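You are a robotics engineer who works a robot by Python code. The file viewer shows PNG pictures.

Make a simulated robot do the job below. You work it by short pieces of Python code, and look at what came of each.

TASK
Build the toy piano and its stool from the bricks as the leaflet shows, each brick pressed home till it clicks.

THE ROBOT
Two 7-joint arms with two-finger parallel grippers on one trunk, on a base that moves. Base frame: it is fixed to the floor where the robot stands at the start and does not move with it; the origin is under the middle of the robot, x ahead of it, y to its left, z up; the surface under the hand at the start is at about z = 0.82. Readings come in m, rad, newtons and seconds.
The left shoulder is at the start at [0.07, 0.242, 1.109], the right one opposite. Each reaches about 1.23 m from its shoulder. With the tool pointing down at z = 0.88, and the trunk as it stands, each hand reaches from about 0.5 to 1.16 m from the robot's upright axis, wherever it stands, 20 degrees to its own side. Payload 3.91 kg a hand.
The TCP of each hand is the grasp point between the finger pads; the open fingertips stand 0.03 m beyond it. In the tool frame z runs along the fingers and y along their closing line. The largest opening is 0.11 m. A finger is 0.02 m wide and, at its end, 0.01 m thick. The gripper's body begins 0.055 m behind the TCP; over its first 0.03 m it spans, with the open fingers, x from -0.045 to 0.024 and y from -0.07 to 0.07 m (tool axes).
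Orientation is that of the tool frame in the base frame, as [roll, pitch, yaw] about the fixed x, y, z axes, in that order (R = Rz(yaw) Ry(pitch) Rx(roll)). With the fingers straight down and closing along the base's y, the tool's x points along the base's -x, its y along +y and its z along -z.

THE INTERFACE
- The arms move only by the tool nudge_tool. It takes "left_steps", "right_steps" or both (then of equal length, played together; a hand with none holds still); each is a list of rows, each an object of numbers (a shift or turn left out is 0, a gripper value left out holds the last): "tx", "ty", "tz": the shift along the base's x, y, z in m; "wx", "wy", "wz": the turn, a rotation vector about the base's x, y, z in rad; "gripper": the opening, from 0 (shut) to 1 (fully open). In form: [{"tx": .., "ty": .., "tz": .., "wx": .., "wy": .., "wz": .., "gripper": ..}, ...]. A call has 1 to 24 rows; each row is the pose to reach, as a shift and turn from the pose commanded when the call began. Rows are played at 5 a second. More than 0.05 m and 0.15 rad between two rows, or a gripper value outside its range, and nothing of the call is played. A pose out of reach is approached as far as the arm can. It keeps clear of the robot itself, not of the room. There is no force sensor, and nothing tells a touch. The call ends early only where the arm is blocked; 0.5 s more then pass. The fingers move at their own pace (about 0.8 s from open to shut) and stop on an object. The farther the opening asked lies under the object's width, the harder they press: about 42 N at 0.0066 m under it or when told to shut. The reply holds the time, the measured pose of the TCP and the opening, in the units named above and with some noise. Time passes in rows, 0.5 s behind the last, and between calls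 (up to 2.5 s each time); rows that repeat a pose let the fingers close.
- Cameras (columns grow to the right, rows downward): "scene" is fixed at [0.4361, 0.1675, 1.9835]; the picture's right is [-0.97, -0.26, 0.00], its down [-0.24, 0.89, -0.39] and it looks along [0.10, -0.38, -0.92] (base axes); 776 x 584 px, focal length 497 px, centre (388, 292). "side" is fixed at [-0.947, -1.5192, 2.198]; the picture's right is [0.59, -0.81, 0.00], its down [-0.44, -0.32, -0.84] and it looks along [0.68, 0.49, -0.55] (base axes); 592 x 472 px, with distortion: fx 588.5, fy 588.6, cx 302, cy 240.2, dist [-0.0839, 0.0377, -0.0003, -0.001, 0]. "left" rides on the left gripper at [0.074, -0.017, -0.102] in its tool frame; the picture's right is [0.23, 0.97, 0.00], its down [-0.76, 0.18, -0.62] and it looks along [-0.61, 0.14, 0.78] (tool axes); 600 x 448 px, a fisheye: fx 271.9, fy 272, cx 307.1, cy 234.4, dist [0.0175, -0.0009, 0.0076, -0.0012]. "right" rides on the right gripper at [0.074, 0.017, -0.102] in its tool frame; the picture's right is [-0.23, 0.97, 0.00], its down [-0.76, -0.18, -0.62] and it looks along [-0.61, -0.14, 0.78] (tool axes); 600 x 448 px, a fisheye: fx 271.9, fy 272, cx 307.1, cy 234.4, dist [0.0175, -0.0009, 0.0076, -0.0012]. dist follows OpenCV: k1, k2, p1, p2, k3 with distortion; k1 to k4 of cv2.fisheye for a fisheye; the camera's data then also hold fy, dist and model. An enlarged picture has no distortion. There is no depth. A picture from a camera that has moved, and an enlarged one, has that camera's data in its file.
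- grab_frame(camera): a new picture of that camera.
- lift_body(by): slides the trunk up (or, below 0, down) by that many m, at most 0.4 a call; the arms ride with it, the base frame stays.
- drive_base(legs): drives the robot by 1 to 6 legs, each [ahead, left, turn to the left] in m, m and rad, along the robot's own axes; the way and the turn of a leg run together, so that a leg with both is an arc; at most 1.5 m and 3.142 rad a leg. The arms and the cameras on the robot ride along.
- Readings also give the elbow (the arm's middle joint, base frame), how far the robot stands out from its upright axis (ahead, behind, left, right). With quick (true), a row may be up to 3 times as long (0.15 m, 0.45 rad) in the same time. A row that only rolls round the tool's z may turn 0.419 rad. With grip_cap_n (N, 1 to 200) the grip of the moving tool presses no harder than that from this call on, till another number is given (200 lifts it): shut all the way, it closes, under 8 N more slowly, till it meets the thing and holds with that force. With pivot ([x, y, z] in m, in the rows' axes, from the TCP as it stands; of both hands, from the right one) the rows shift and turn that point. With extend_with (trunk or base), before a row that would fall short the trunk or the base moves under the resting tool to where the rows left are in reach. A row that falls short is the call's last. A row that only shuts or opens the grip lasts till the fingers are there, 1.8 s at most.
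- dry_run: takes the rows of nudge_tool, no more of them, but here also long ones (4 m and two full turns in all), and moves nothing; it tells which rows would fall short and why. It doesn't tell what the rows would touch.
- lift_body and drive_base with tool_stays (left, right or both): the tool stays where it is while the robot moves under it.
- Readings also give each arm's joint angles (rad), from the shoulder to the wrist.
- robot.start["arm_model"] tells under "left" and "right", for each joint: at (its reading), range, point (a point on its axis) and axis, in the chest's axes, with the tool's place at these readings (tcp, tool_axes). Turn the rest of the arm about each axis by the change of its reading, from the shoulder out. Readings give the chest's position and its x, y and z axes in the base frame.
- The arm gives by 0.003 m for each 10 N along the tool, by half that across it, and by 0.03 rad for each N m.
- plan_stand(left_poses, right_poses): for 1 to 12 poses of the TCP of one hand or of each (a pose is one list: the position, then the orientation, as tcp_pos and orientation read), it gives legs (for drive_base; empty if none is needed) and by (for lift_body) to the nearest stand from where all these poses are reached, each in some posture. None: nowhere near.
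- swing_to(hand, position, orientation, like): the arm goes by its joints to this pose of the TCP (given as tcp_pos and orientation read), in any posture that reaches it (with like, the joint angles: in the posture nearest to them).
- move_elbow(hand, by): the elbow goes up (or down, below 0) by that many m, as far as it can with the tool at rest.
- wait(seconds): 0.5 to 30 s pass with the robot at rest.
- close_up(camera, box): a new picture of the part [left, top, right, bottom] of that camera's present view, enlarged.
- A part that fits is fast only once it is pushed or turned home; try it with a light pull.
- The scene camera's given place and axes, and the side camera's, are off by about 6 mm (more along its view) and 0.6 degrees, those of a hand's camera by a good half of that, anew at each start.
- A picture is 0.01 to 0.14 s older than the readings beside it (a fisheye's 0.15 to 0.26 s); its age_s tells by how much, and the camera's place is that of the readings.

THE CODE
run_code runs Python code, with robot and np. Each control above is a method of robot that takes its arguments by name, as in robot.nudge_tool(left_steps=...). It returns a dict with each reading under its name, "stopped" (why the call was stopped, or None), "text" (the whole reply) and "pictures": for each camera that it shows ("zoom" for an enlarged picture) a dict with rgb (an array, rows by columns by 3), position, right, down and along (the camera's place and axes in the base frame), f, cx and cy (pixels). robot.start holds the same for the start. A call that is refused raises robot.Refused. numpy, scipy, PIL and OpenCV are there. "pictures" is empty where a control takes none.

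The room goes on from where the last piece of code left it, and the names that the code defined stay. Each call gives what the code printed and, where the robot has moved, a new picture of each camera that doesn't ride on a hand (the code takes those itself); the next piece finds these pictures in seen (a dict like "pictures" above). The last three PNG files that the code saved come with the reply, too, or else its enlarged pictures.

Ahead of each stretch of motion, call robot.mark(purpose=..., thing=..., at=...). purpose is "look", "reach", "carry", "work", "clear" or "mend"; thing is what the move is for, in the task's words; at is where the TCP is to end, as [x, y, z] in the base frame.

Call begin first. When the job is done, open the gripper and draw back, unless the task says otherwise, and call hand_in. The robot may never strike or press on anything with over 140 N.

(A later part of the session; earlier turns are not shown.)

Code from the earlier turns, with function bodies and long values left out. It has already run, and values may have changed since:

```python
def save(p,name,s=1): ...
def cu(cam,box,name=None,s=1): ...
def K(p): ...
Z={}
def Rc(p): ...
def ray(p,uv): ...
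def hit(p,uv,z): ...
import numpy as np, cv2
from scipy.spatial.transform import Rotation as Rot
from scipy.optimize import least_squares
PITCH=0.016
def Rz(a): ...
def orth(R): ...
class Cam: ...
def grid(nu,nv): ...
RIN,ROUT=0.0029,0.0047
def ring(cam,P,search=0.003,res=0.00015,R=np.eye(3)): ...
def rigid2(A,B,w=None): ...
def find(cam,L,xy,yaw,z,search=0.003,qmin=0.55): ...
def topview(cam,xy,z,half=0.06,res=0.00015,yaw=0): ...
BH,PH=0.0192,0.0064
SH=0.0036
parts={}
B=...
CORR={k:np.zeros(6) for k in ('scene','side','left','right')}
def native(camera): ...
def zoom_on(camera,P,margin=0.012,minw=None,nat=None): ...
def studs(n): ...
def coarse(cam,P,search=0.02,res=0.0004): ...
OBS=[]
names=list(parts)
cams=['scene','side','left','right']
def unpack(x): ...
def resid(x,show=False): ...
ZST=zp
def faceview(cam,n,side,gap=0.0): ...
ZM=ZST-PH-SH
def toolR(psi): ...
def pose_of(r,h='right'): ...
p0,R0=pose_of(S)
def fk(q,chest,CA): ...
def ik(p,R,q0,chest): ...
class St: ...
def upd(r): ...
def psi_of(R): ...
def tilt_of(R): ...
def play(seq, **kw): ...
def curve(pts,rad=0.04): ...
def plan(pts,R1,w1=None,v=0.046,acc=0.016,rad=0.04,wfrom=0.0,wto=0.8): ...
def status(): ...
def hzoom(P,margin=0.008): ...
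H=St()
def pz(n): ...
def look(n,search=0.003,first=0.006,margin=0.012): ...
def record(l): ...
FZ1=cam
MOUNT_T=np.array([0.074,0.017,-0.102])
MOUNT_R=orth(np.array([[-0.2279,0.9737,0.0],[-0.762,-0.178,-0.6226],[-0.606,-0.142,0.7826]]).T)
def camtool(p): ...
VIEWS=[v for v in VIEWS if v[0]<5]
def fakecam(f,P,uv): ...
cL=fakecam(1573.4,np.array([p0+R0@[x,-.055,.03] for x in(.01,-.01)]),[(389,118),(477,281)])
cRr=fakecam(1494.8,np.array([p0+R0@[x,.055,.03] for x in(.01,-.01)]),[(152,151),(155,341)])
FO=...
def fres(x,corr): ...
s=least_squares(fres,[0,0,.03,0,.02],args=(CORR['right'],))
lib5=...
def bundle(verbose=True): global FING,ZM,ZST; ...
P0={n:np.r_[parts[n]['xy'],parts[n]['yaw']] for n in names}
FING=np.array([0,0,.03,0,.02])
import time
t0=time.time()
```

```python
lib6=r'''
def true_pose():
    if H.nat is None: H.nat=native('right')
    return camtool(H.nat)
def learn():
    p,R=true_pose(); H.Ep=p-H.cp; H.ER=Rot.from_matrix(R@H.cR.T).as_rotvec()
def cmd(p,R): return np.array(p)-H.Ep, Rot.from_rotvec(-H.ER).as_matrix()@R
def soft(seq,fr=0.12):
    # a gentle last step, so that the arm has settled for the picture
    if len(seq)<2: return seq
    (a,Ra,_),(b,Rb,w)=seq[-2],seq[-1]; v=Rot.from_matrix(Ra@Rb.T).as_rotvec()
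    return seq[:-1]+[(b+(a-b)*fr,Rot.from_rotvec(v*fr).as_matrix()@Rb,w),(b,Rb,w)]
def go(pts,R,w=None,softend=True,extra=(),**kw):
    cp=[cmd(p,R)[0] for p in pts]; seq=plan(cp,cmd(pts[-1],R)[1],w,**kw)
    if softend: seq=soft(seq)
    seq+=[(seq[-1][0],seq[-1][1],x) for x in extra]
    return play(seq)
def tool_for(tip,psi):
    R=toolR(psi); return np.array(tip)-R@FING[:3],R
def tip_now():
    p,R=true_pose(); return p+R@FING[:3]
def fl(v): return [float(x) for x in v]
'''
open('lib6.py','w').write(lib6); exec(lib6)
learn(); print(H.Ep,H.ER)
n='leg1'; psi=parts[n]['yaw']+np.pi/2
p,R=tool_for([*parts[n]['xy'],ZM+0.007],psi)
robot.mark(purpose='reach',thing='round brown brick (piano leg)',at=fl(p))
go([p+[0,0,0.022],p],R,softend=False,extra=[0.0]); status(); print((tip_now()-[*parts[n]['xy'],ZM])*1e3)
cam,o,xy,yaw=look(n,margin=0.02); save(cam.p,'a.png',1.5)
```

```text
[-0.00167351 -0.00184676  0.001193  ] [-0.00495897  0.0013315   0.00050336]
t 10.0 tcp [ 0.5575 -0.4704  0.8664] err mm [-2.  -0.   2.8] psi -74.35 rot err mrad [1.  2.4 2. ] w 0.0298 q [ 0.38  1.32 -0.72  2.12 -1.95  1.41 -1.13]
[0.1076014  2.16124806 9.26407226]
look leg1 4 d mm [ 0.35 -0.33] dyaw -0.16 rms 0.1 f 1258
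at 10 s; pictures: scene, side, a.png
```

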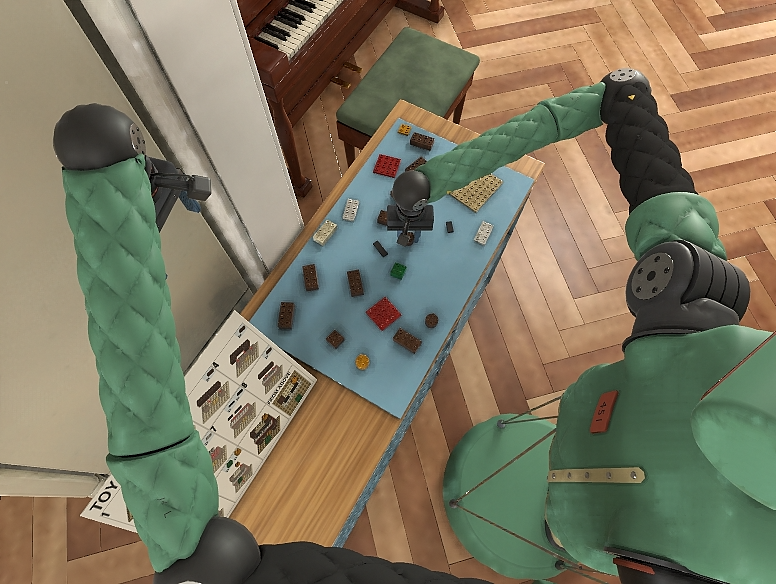

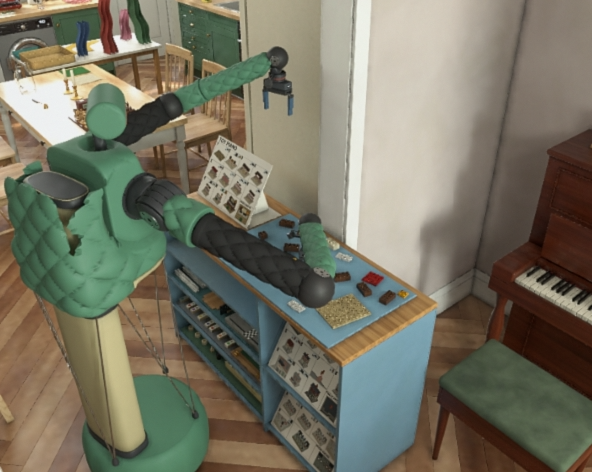

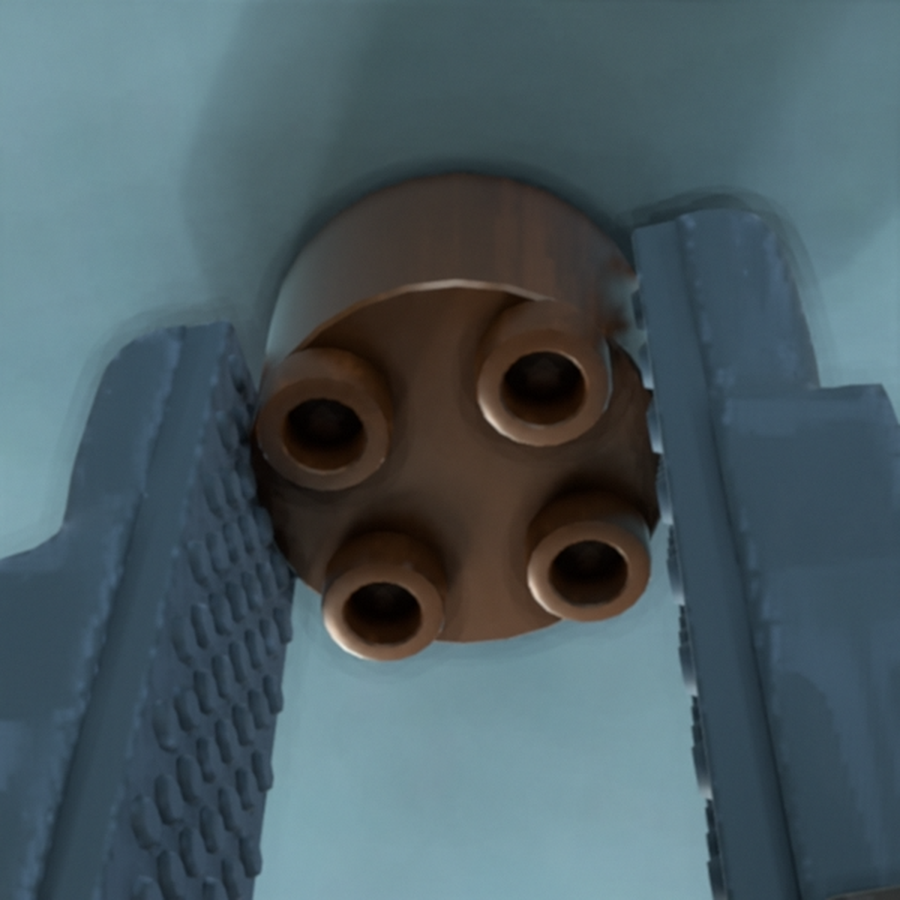

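```python
lib7=r'''
PLACED=[]   # (name,X,Y,z,turn) in the base plate's frame: origin on its top face, X along the 10 studs, Y to the piano's back
def part_L(n): 
    q=parts[n]; return grid(q['nu'],q['nv'])+[0,0,q['h']+SH]
def slot_T(s): return Rz(s[3]),np.array([s[0]*PITCH,s[1]*PITCH,s[2]])
def boxes_world(Rb,tb):
    out=[]
    for n,*s in PLACED:
        q=parts[n]; R,t=slot_T(s); hh=q['h']+(0 if n[0]=='t' else SH-0.0003)
        out.append((Rb@R,Rb@t+tb+Rb@[0,0,hh/2],np.array([q['nu']*.008,q['nv']*.008,hh/2])))
    return out
def hand_boxes():
    p,R=true_pose(); out=[(R,p+R@[-0.01,0,-0.085],np.array([.036,.072,.03]))]
    for s in(-1,1):
        out.append((R,p+R@[0.001,s*(H.w/2+0.005),0.016],np.array([.0105,.006,.0145])))
        out.append((R,p+R@[0.001,s*(H.w/2+0.009),-0.026],np.array([.011,.010,.03])))
    return out
def hidden(o,P,boxes):
    hid=np.zeros(len(P),bool)
    for R,c,h in boxes:
        a=(o-c)@R; d=(P-c)@R-a; d=np.where(np.abs(d)<1e-12,1e-12,d)
        t1=(-h-a)/d; t2=(h-a)/d; lo=np.minimum(t1,t2).max(1); hi=np.maximum(t1,t2).min(1)
        hid|=(lo<hi)&(lo<0.9995)&(hi>0)
    return hid
def visible(o,P,boxes,r=0.0036):
    v=np.ones(len(P),bool)
    for d in([r,0,0],[-r,0,0],[0,r,0],[0,-r,0]): v&=~hidden(o,P+d,boxes)
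    return v
def detect(cam,P,R,search=0.003,qmin=0.75):
    out=[]
    for k in range(len(P)):
        if not cam.inside(P[k]+np.array([[1,0,0],[-1,0,0],[0,1,0],[0,-1,0]])*ROUT).all(): continue
        c,q=ring(cam,P[k],search,R=R)
        if q>qmin and abs(ring.r-0.00293)<0.0003: out.append((k,cam.proj(c)))
    return out
def fit6(obs,R0,t0,sp=(0.01,0.01,0.01),sr=(0.05,0.05,0.05),sig=0.00005):
    # obs: list of (cam, local points, pixels); about the points' centre
    def res(x):
        R=Rot.from_rotvec(x[3:]).as_matrix()@R0; r=[]
        for cam,L,uv in obs:
            P=L@R.T+t0+x[:3]; d=np.c_[(uv[:,0]-cam.cx)/cam.f,(uv[:,1]-cam.cy)/cam.fy,np.ones(len(uv))]@cam.R.T; d/=np.linalg.norm(d,axis=1)[:,None]
            v=P-cam.t; e=(v-d*(v*d).sum(1)[:,None])/sig; n=np.linalg.norm(e,axis=1)[:,None]+1e-9
            r.append((e*np.sqrt(np.log1p((n/2.5)**2))*2.5/n).ravel())
        return np.concatenate(r+[x[:3]/np.array(sp),x[3:]/np.array(sr)])
    s=least_squares(res,np.zeros(6),x_scale=0.001); x=s.x; sd=np.sqrt(np.diag(np.linalg.inv(s.jac.T@s.jac)))
    return Rot.from_rotvec(x[3:]).as_matrix()@R0,t0+x[:3],sd,np.sqrt((s.fun[:-6]**2).mean()*1.5)*sig
def held_pose():
    p,R=true_pose(); return R@H.hR,p+R@H.ht
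def held_box():
    if H.held is None: return []
    R,t=held_pose(); q=parts[H.held]; return [(R,t+R@[0,0,(q['h']+SH)/2],np.array([q['nu']*.008+.001,q['nv']*.008+.001,(q['h']+SH)/2+.001]))]
def see_base(with_parts=False):
    p,R=true_pose(); o=Cam(H.nat,CORR['right']).t
    L=grid(10,8)+[0,0,SH]
    if with_parts:
        for n,*s in PLACED:
            if n[0]!='t': Rs,ts=slot_T(s); L=np.r_[L,part_L(n)@Rs.T+ts]
    P=L@B.R.T+B.t; v=visible(o,P,boxes_world(B.R,B.t)+hand_boxes()+held_box())
    nc=Cam(H.nat,CORR['right']); v&=nc.inside(P,12)&(np.linalg.norm(nc.proj(P)-[307,234],axis=1)<265); L=L[v]; P=P[v]
    uv=nc.proj(P); groups=[]
    mx=np.median(uv[:,0])
    for gi in(uv[:,0]<=mx,uv[:,0]>mx):
        my=np.median(uv[gi,1]); groups+=[gi&(uv[:,1]<=my),gi&(uv[:,1]>my)] if gi.sum()>12 else [gi]
    cs=[(hzoom(P[g],0.008),L[g]) for g in groups if g.sum()]
    Rb,tb=B.R,B.t
    for search in(0.004,0.001):
        obs=[]
        for cam,l in cs:
            d=detect(cam,l@Rb.T+tb,Rb,search)
            if d: obs.append((cam,l[[k for k,_ in d]],np.array([u for _,u in d])))
        Rb,tb,sd,rms=fit6(obs,Rb,tb)
    print('base: n',sum(len(o[1]) for o in obs),'of',len(L),'moved mm',((tb-B.t)*1e3).round(2),'z',tb[2].round(4),'yaw',np.degrees(np.arctan2(Rb[1,0],Rb[0,0])).round(2),'tilt mrad',(Rb[:2,2]*1e3).round(1),'rms',round(rms*1e3,3))
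    B.R,B.t=Rb,tb; B.obs=obs; return Rb,tb
def see_part(n,R0,t0,boxes,sp=(.004,.004,.002),sr=(.02,.02,.05),search=0.004):
    L=part_L(n); true_pose(); o=Cam(H.nat,CORR['right']).t; P=L@R0.T+t0; v=visible(o,P,boxes,0.002); L=L[v]
    cam=hzoom(P[v],0.011); R,t=R0,t0
    for s in(search,0.001):
        d=detect(cam,L@R.T+t,R,s,0.7)
        if len(d)<2: print('part',n,'not seen'); see_part.cam=cam; return None
        R,t,sd,rms=fit6([(cam,L[[k for k,_ in d]],np.array([u for _,u in d]))],R0,t0,sp,sr,0.00003)
    see_part.cam=cam; see_part.info='n %d rms %.3f sd %s'%(len(d),rms*1e3,(sd*1e3).round(2)); return R,t
def see_held():
    R0,t0=held_pose(); x=see_part(H.held,R0,t0,hand_boxes()[:1],sp=(.003,.003,.001),sr=(.015,.015,.03))
    if x is None: return R0,t0
    R,t=x; p,Rt=true_pose(); hR,ht=Rt.T@R,Rt.T@(t-p)
    print('held:',see_part.info,'in tool mm',(ht*1e3).round(2),'change',((ht-H.ht)*1e3).round(2),(Rot.from_matrix(hR@H.hR.T).as_rotvec()*1e3).round(1))
    H.hR,H.ht=hR,ht; return R,t
def slot_world(s):
    R,t=slot_T(s); return B.R@R,B.R@t+B.t
def offset(R,t,s,tag='off'):
    Rs,ts=slot_world(s); d=B.R.T@(t-ts); v=B.R.T@Rot.from_matrix(R@Rs.T).as_rotvec()
    print(tag,'(plate frame) mm',(d*1e3).round(2),'mrad',(v*1e3).round(1)); return d,v
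def tool_for_slot(s,up):
    Rs,ts=slot_world(s); Rt=Rs@H.hR.T; return ts+B.R[:,2]*up-Rt@H.ht,Rt
def grabbed(n):
    q=parts[n]; p,R=true_pose(); H.held=n; H.hR=R.T@Rz(q['yaw']); H.ht=R.T@(np.r_[q['xy'],ZM]-p)
def slot_for(n,X,Y,z,psi_want):
    # the turn of the part in the plate's frame that gives the wanted yaw of the hand
    best=None
    for k in range(4):
        s=(X,Y,z,k*np.pi/2); Rt=slot_world(s)[0]@H.hR.T; e=abs((psi_of(Rt)-np.radians(psi_want)+np.pi)%(2*np.pi)-np.pi)
        if best is None or e<best[0]: best=(e,s)
    return best[1]
'''
open('lib7.py','w').write(lib7); exec(lib7)
B=St(); B.R=Rz(parts['base']['yaw']); B.t=np.r_[parts['base']['xy'],ZM+PH]
grabbed('leg1'); see_held()
slot=slot_for('leg1',-3,0,0,-115); print(slot)
p,R=tool_for_slot(slot,SH+0.008); pc,_=true_pose()
robot.mark(purpose='carry',thing='round brown brick (piano leg)',at=fl(tool_for_slot(slot,0)[0]))
zc=pc[2]+0.05
go([[*pc[:2],zc],[*p[:2],zc],p],R); status(); pt,Rt=true_pose(); print('miss',((pt-p)*1e3).round(2),(Rot.from_matrix(Rt@R.T).as_rotvec()*1e3).round(1))
see_base(); offset(*see_held(),slot)
save(H.nat,'a.png',1.5); save(see_part.cam.p,'b.png')
```

```text
held: n 4 rms 0.003 sd [0.1  0.21 0.21 4.38 4.43 1.85] in tool mm [-1.21 -0.61 37.79] change [-0.05  0.37 -0.92] [ 1.9 -7.   2.4]
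(-3, 0, 0, 0.0)
t 12.6 tcp [ 0.4914 -0.7102  0.8874] err mm [-1.9  2.1  4.4] psi -114.85 rot err mrad [-2.3  2.1  3.7] w 0.0297 q [ 0.25  1.76 -0.83  1.93 -1.59  0.95 -0.87]
miss [0.64 2.57 1.36] [2.9 1.5 2.2]
base: n 50 of 50 moved mm [-0.44  0.73  0.15] z 0.8349 yaw 154.95 tilt mrad [-0.9  1. ] rms 0.032
held: n 4 rms 0.011 sd [0.16 0.17 0.21 4.47 4.52 1.85] in tool mm [-1.33 -0.48 37.86] change [-0.12  0.12  0.07] [-6.8 -3.3 -3.4]
off (plate frame) mm [-0.25 -1.99 12.69] mrad [0.8 3.  3.8]
at 13 s; pictures: scene, side, a.png, b.png
```

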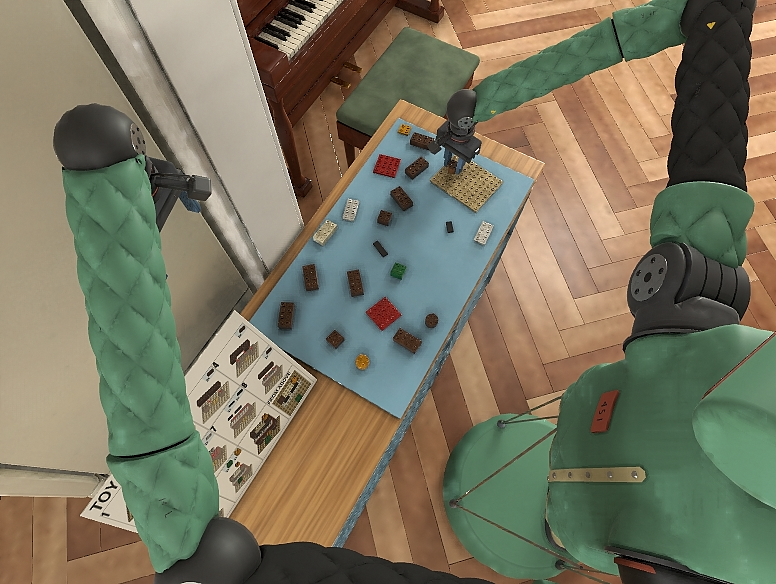

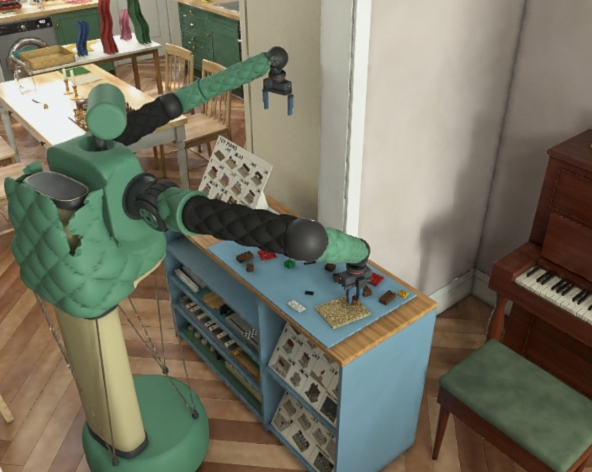

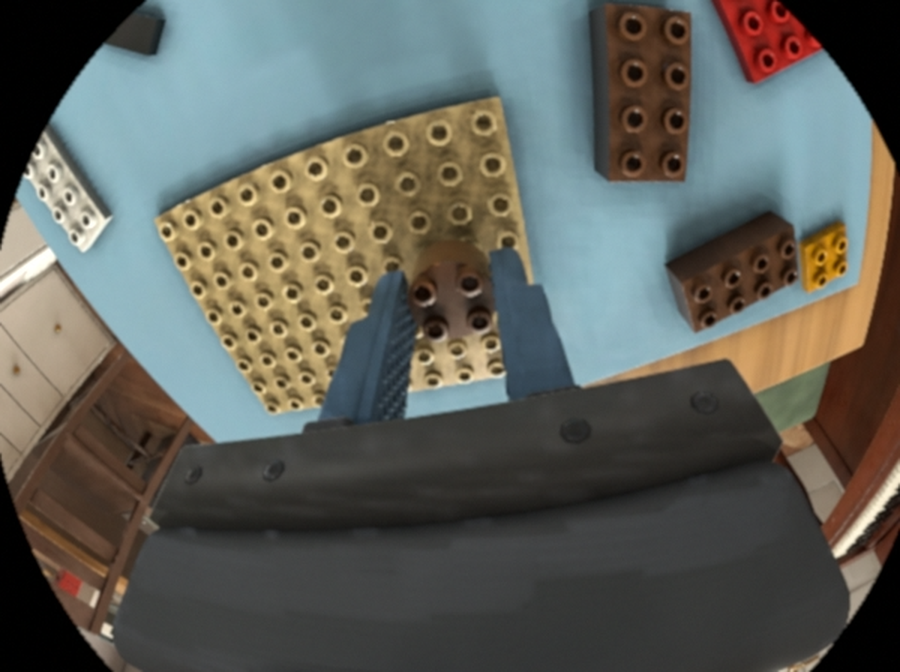

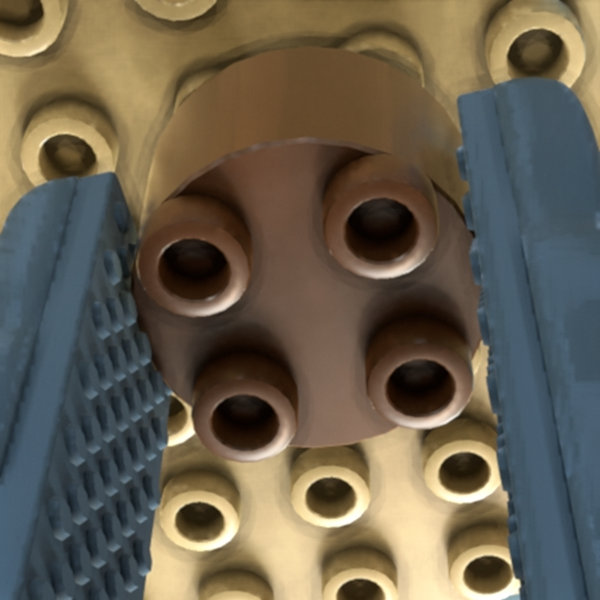

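```python
def step_to(slot,up,n=3,extra=()):
    learn(); p,R=tool_for_slot(slot,up); pc,Rc_=cmd(p,R); v=Rot.from_matrix(Rc_@H.cR.T).as_rotvec(); seq=[]
    fr={1:[1],2:[.8,1],3:[.6,.93,1],4:[.4,.8,.96,1]}[n]
    for f in fr:
        g=min(1,f*1.3); q=H.cp+(pc-H.cp)*[g,g,f]; seq.append((q,Rot.from_rotvec(v*g).as_matrix()@H.cR,H.cw))
    play(seq); pt,Rt=true_pose(); print('miss',((pt-p)*1e3).round(2),(Rot.from_matrix(Rt@R.T).as_rotvec()*1e3).round(1))
step_to(slot,SH+0.002); status(); see_base(); offset(*see_held(),slot); save(see_part.cam.p,'b.png')
```

```text
miss [ 0.44 -0.47 -0.14] [-2.1 -0.8 -6. ]
t 13.3 tcp [ 0.4908 -0.7151  0.8784] err mm [-1.5 -1.   2.5] psi -115.54 rot err mrad [-2.6  1.1 -4.5] w 0.0297 q [ 0.24  1.76 -0.83  1.92 -1.59  0.94 -0.87]
base: n 52 of 52 moved mm [ 0.94 -0.48 -1.16] z 0.8337 yaw 154.87 tilt mrad [-0.5  3.2] rms 0.034
held: n 4 rms 0.008 sd [0.16 0.17 0.21 4.44 4.48 1.85] in tool mm [-1.33 -0.51 37.96] change [-0.   -0.03  0.1 ] [0.2 1.  0.2]
off (plate frame) mm [0.43 0.22 6.49] mrad [-1.7  0.8 -4.7]
at 13 s; pictures: scene, side, b.png
```

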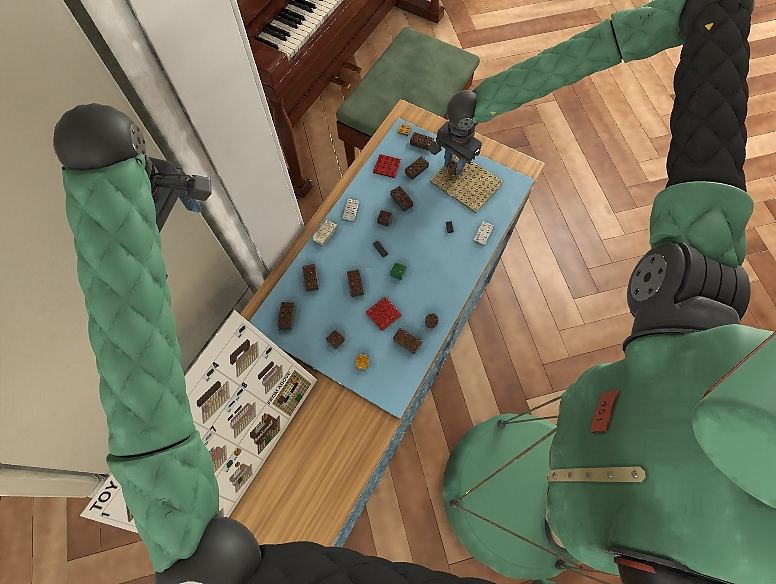

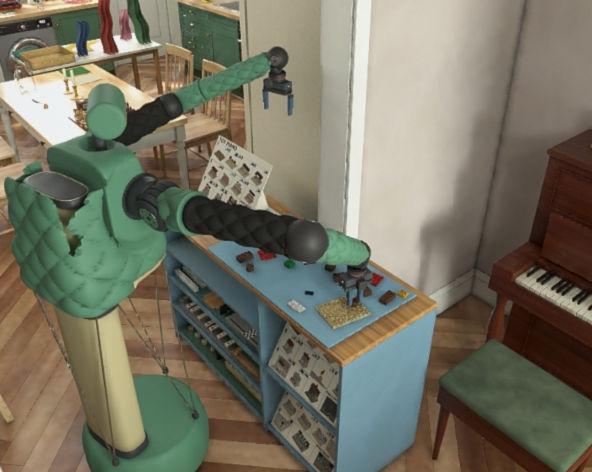

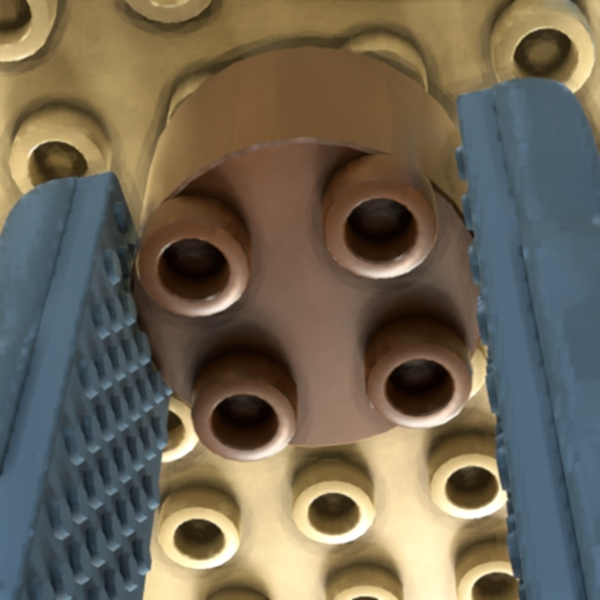

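```python
def rest(s=0.5): upd(robot.wait(seconds=s))
rest(); status(); see_base(); offset(*see_held(),slot); save(see_part.cam.p,'b.png')
```

```text
t 13.8 tcp [ 0.4909 -0.715   0.8787] err mm [-1.4 -0.9  2.8] psi -115.43 rot err mrad [-2.6  1.1 -2.5] w 0.0297 q [ 0.24  1.76 -0.83  1.92 -1.59  0.94 -0.87]
base: n 51 of 51 moved mm [-0.    0.7   1.46] z 0.8352 yaw 154.85 tilt mrad [-0.2  3. ] rms 0.043
held: n 4 rms 0.011 sd [0.16 0.17 0.21 4.48 4.52 1.86] in tool mm [-1.32 -0.47 37.85] change [ 0.01  0.05 -0.11] [-0.7 -1.1 -0.4]
off (plate frame) mm [0.04 0.64 5.38] mrad [-0.2  2.1 -3.9]
at 14 s; pictures: scene, side, b.png
```

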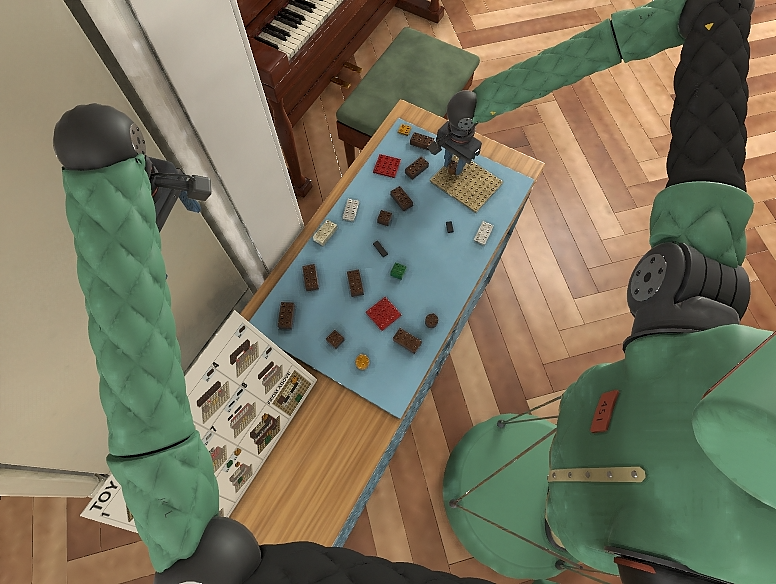

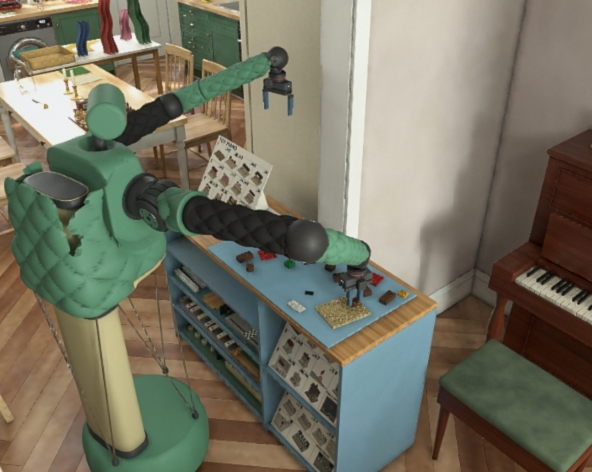

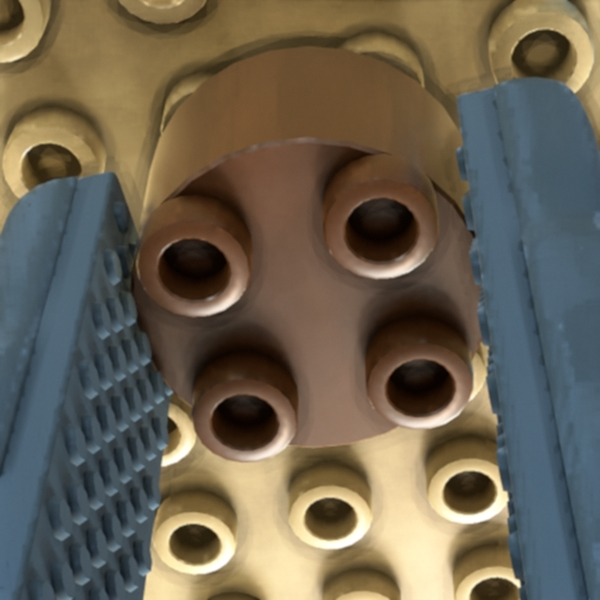

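```python
robot.mark(purpose='work',thing='round brown brick (piano leg): press home',at=fl(tool_for_slot(slot,0)[0]))
step_to(slot,-0.001,4); 
def quick_off(slot,tag='by readings'): return offset(*held_pose(),slot,tag)
quick_off(slot); rest(); status(); quick_off(slot); see_base(); offset(*see_held(),slot); save(see_part.cam.p,'b.png')
```

```text
miss [ 1.04 -0.58  2.73] [-2.4 -3.2  6.5]
by readings (plate frame) mm [-1.35  0.12  1.73] mrad [0.8 3.9 6.5]
t 15.3 tcp [ 0.4922 -0.7135  0.8763] err mm [-0.5  0.1  6.8] psi -114.91 rot err mrad [-5.9 -1.9  2.6] w 0.0297 q [ 0.24  1.75 -0.83  1.92 -1.6   0.94 -0.88]
by readings (plate frame) mm [-1.39  0.05  1.71] mrad [0.5 3.6 6.6]
base: n 54 of 54 moved mm [ 1.37 -0.28 -0.95] z 0.8343 yaw 154.91 tilt mrad [-1.4  1.7] rms 0.037
held: n 4 rms 0.011 sd [0.16 0.17 0.21 4.48 4.52 1.86] in tool mm [-1.34 -0.46 37.87] change [-0.01  0.01  0.02] [-0.7 -0.1  0.2]
off (plate frame) mm [-0.05  0.43  2.62] mrad [2.4 3.8 5.4]
at 15 s; pictures: scene, side, b.png
```

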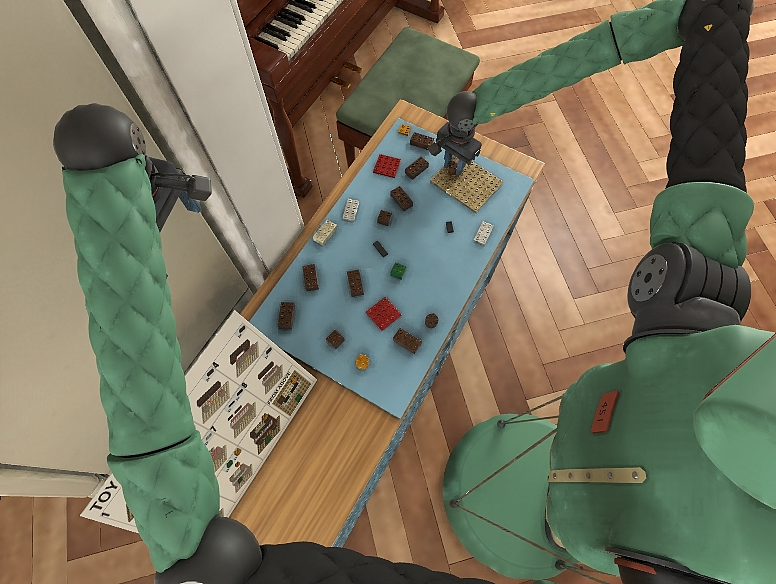

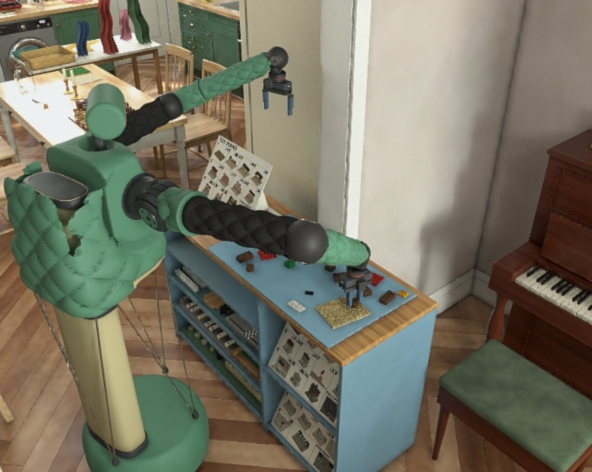

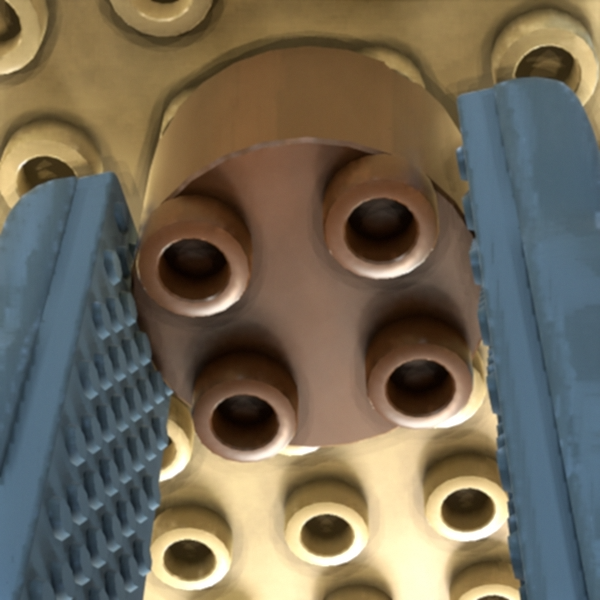

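```python
def push(dz,n=3,dxy=(0,0)):
    seq=[(H.cp+np.array([dxy[0],dxy[1],dz])*f,H.cR,H.cw) for f in np.linspace(0,1,n+1)[1:]]; return play(seq)
push(-0.005); rest(); status(); quick_off(slot); see_base(); offset(*see_held(),slot); save(see_part.cam.p,'b.png')
```

```text
t 16.5 tcp [ 0.492  -0.7141  0.874 ] err mm [-0.7 -0.5  9.5] psi -114.91 rot err mrad [-6.   0.4  2.7] w 0.0301 q [ 0.24  1.74 -0.83  1.91 -1.6   0.95 -0.88]
by readings (plate frame) mm [1.66 1.35 1.05] mrad [4.9 1.5 3.7]
base: n 53 of 53 moved mm [-1.84 -0.14  1.31] z 0.8356 yaw 154.79 tilt mrad [0.9 1.8] rms 0.037
held: n 4 rms 0.005 sd [0.16 0.17 0.21 4.46 4.5  1.86] in tool mm [-1.42 -0.34 37.86] change [-0.08  0.12 -0.01] [ 0.4 -7.   1.1]
off (plate frame) mm [-0.05  0.43 -0.16] mrad [10.9  3.1  4.7]
at 17 s; pictures: scene, side, b.png
```

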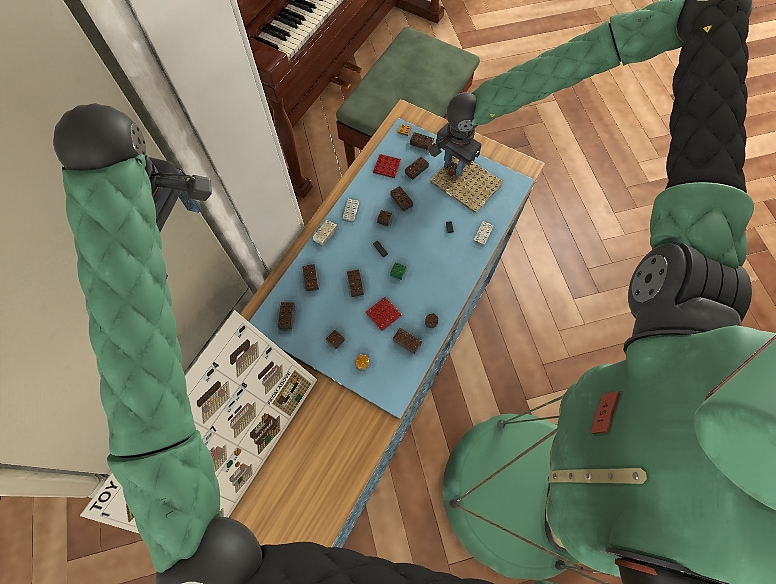

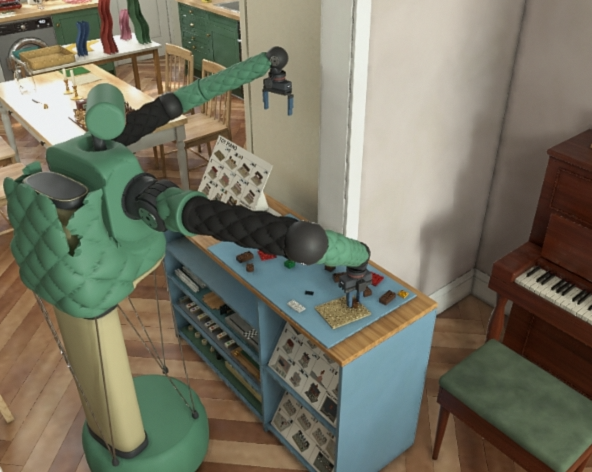

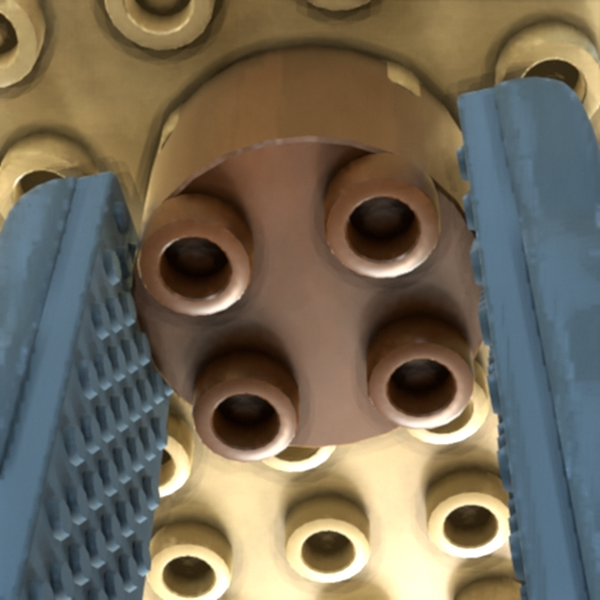

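```python
robot.mark(purpose='work',thing='round brown brick (piano leg): light pull to check',at=fl(true_pose()[0]+[0,0,0.0015]))
push(0.0087); rest(); status(); quick_off(slot); see_base(); offset(*see_held(),slot); save(see_part.cam.p,'b.png')
```

```text
t 18.2 tcp [ 0.4902 -0.7148  0.8781] err mm [-2.5 -1.2  4.9] psi -114.91 rot err mrad [-3.3 -0.9  2.7] w 0.0295 q [ 0.24  1.75 -0.83  1.92 -1.59  0.94 -0.88]
by readings (plate frame) mm [1.08 0.02 3.31] mrad [5.1 3.  6.7]
base: n 52 of 52 moved mm [-0.76  0.73  3.53] z 0.8391 yaw 154.89 tilt mrad [-2.  -3.3] rms 0.036
held: n 4 rms 0.006 sd [0.16 0.17 0.21 4.47 4.51 1.86] in tool mm [-1.5  -0.27 38.02] change [-0.09  0.07  0.16] [ 0.1 -0.7  0.1]
off (plate frame) mm [ 0.01  0.52 -0.4 ] mrad [11.6  2.4  4.8]
at 18 s; pictures: scene, side, b.png
```

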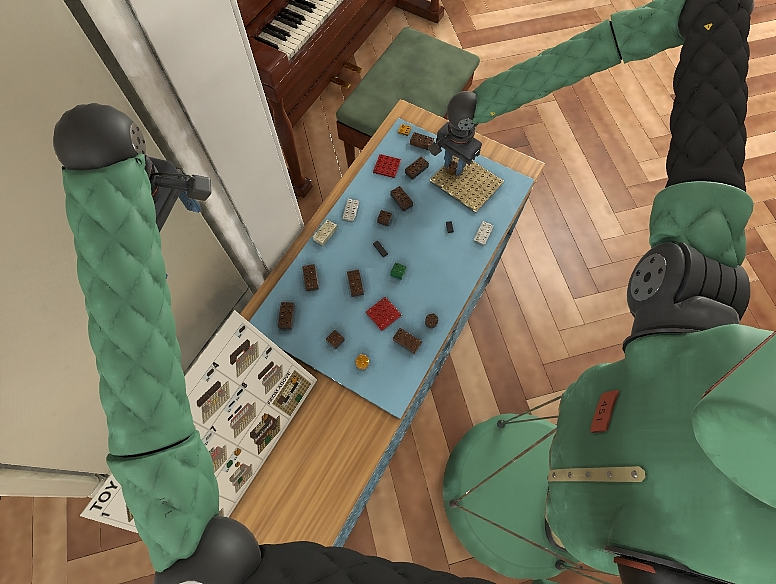

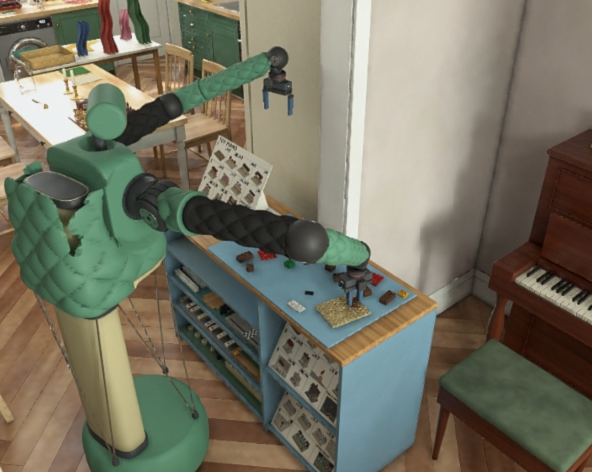

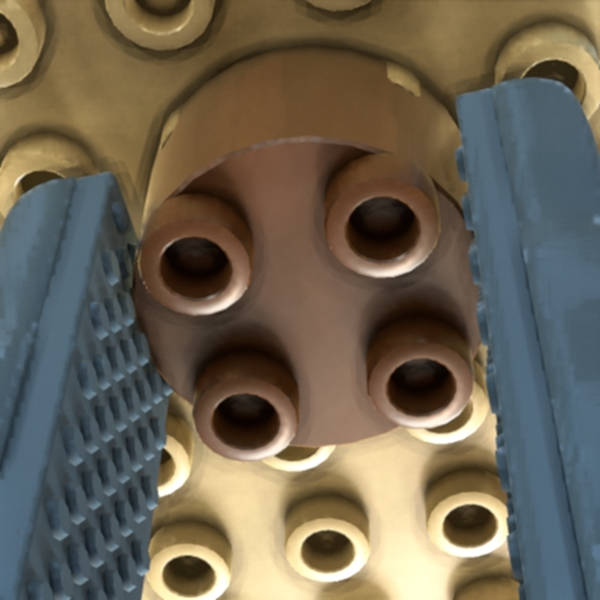

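```python
lib8=r'''
def top_of_build():
    return B.t[2]+max([s[3]+parts[s[0]]['h']+SH for s in PLACED]+[SH])
def seg_dist(a,b,c):
    d=b-a; t=np.clip((c-a)@d/(d@d+1e-12),0,1); return np.linalg.norm(a+t*d-c)
def clear_z(a,b,reach):
    # highest thing near the way from a to b
    z=ZM+BH+SH
    for n,*s in PLACED:
        R,t=slot_world(s); q=parts[n]
        if seg_dist(np.array(a[:2]),np.array(b[:2]),t[:2])<reach+np.hypot(q['nu'],q['nv'])*.008: z=max(z,t[2]+q['h']+SH)
    return z
def release_to(n,psi_deg,wopen,wrel,thing_old,thing_new,down=0.0,along=0.0,hover=0.012):
    # let go, rise, and go on to hover over part n
    if H.held is not None:
        robot.mark(purpose='clear',thing=thing_old,at=fl(true_pose()[0]+[0,0,0.03]))
        seq=[(H.cp+[0,0,-down*f],H.cR,H.cw) for f in((.7,1) if down else ())]; cp=H.cp+[0,0,-down]
        play(seq+[(cp,H.cR,wrel)]); H.held=None
    learn(); psi=pick_psi(n,psi_deg); H.pick=(n,psi_deg,along); q=parts[n]
    p,R=tool_for([*grip_xy(),ZM+q['h']+SH+hover],psi); pc=true_pose()[0]
    zc=max(clear_z(pc,p,0.05)+0.022+FING[2],p[2]+0.012,pc[2]+0.025)
    robot.mark(purpose='reach',thing=thing_new,at=fl(p-[0,0,hover+SH+q['h']*.6]))
    go([[*pc[:2],zc],[*p[:2],max(zc-0.03,p[2]+0.015,ZM+BH+SH+0.022+FING[2])],p],R,wopen,wfrom=0.25,rad=0.03); rest(); status()
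def pick_psi(n,psi_deg):
    y=parts[n]['yaw']; return y+np.round((np.radians(psi_deg)-y)/(np.pi/2))*np.pi/2
def grip_xy():
    n,pd,along=H.pick; return parts[n]['xy']+(toolR(pick_psi(n,pd))[:,0]*along)[:2]
def see_loose(n):
    q=parts[n]; x=see_part(n,Rz(q['yaw']),np.r_[q['xy'],q.get('z',ZM)],hand_boxes(),sp=(.004,.004,.0015),sr=(.002,.002,.05))
    R,t=x; yaw=np.arctan2(R[1,0],R[0,0]); dy=(yaw-q['yaw']+np.pi)%(2*np.pi)-np.pi
    print('loose',n,see_part.info,'d',((t-np.r_[q['xy'],ZM])*1e3).round(2),'dyaw',np.degrees(dy).round(2))
    q['xy']=t[:2].copy(); q['yaw']+=dy; q['z']=t[2]
def tip_rel():
    n=H.pick[0]; q=parts[n]; p,R=true_pose(); d=tip_now()-np.r_[grip_xy(),q.get('z',ZM)]
    print('tip from the grip point: tool x,y',((R.T@d)[:2]*1e3).round(2),'over the mat',(d[2]*1e3).round(2),'yaw err mrad',round((psi_of(R)-pick_psi(n,H.pick[1]))*1e3,1),'tilt',(tilt_of(R)*1e3).round(1)); return d
def descend(tipz,close=True,n=4):
    nm,pd,_=H.pick; q=parts[nm]; learn(); p,R=tool_for([*grip_xy(),q.get('z',ZM)+tipz],pick_psi(nm,pd)); pc,Rc_=cmd(p,R)
    v=Rot.from_matrix(Rc_@H.cR.T).as_rotvec(); seq=[]
    for f in {1:[1],2:[.8,1],3:[.6,.93,1],4:[.35,.75,.95,1]}[n]:
        g=min(1,f*1.5); seq.append((H.cp+(pc-H.cp)*[g,g,f],Rot.from_rotvec(v*g).as_matrix()@H.cR,H.cw))
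    if close: seq.append((pc,Rc_,0.0))
    play(seq)
def shut(): play([(H.cp,H.cR,0.0)])
def grabbed(n):
    q=parts[n]; p,R=true_pose(); H.held=n; H.hR=R.T@Rz(q['yaw']); H.ht=R.T@(np.r_[q['xy'],q.get('z',ZM)]-p); H.ht[1]=-0.0004
'''
open('lib8.py','w').write(lib8); exec(lib8)
PLACED.append(('leg1',*slot)); B.t[2]=ZM+PH; B.R=Rz(np.arctan2(B.R[1,0],B.R[0,0]))
release_to('oplate',-185,0.046,0.040,'round brown brick (piano leg)','orange 2x2 plate (pedals)',down=0.0042)
see_loose('oplate'); tip_rel(); save(H.nat,'a.png',1.5); save(see_part.cam.p,'b.png')
```

```text
t 22.5 tcp [ 0.6594 -0.826   0.8803] err mm [-1.5 -0.6  2.5] psi -184.93 rot err mrad [0.9 3.4 4.6] w 0.046 q [ 0.48  1.35 -0.65  1.4  -1.74  1.38  0.05]
loose oplate n 4 rms 0.003 sd [0.11 0.05 0.21 1.88 1.88 1.47] d [ 2.12  0.13 -0.31] dyaw -0.04
tip from the grip point: tool x,y [0.45 0.67] over the mat 21.49 yaw err mrad 2.0 tilt [0.7 1. ]
at 23 s; pictures: scene, side, a.png, b.png
```

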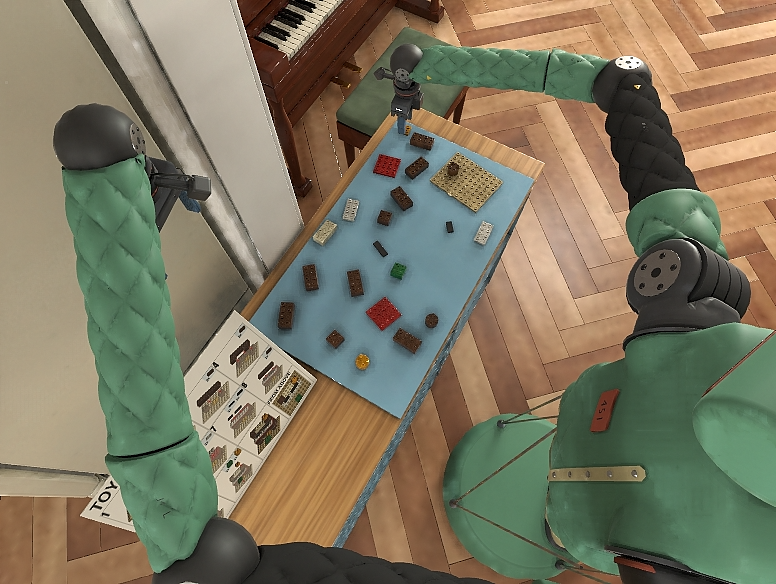

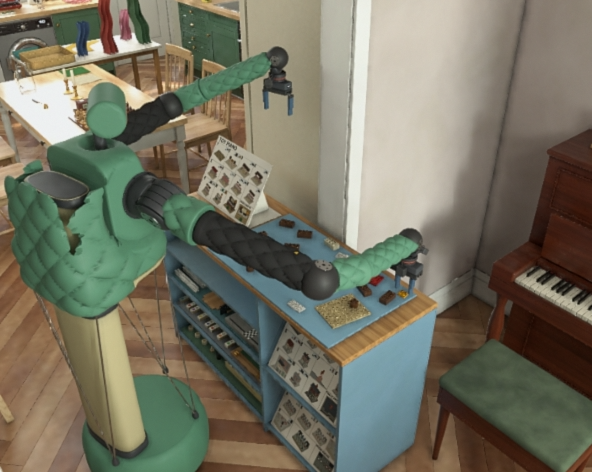

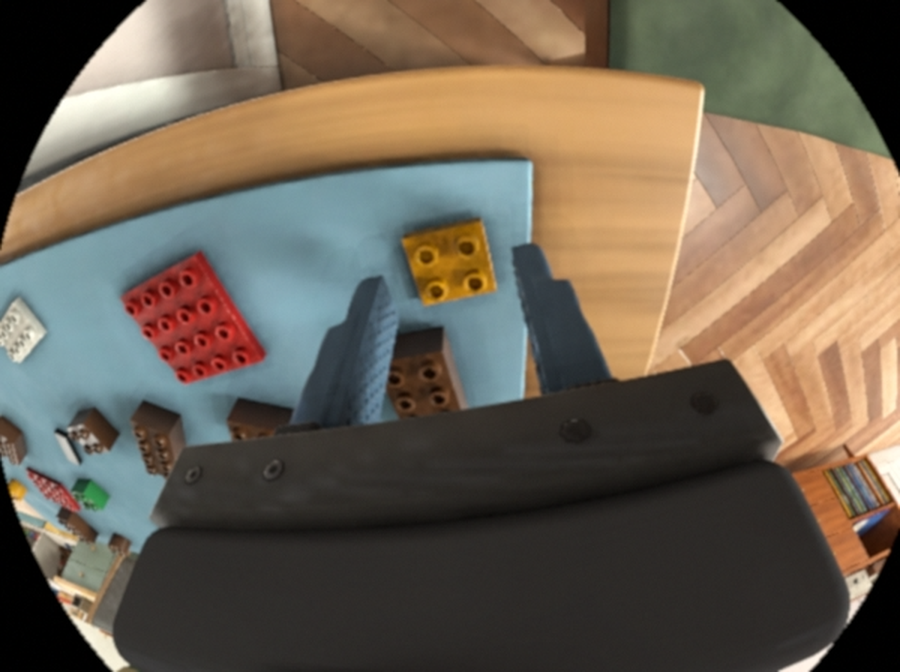

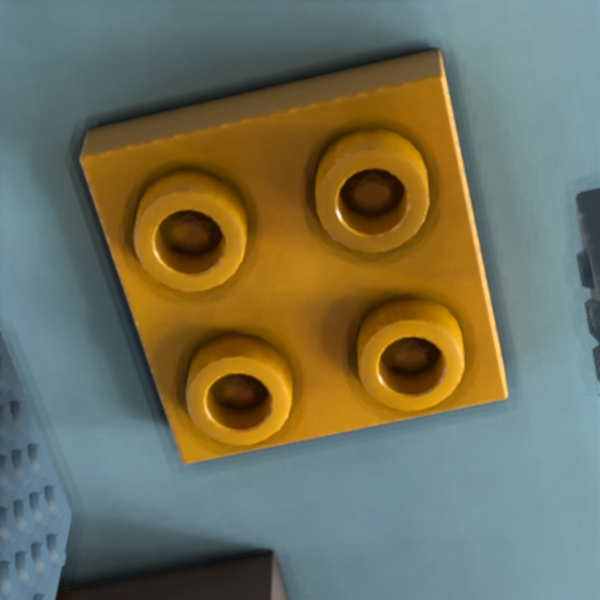

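```python
descend(0.0038,close=False); rest(); status(); see_loose('oplate'); tip_rel(); save(see_part.cam.p,'b.png')
cam=hzoom(np.array([tip_now()+true_pose()[1]@[x,y,z] for x in(-.012,.012) for y in(-.03,.03) for z in (-0.01,.005)]),0.003); save(cam.p,'a.png',2)
```

```text
t 24.3 tcp [ 0.6579 -0.8247  0.8607] err mm [-2.6 -0.1  0.6] psi -184.93 rot err mrad [1.6 4.4 6.7] w 0.046 q [ 0.47  1.33 -0.66  1.38 -1.76  1.36  0.05]
loose oplate n 4 rms 0.017 sd [0.11 0.05 0.19 1.86 1.86 1.58] d [-1.11  1.52  0.93] dyaw 0.13
tip from the grip point: tool x,y [ 0.31 -0.44] over the mat 2.86 yaw err mrad -0.4 tilt [1.  3.8]
at 24 s; pictures: scene, side, b.png, a.png
```

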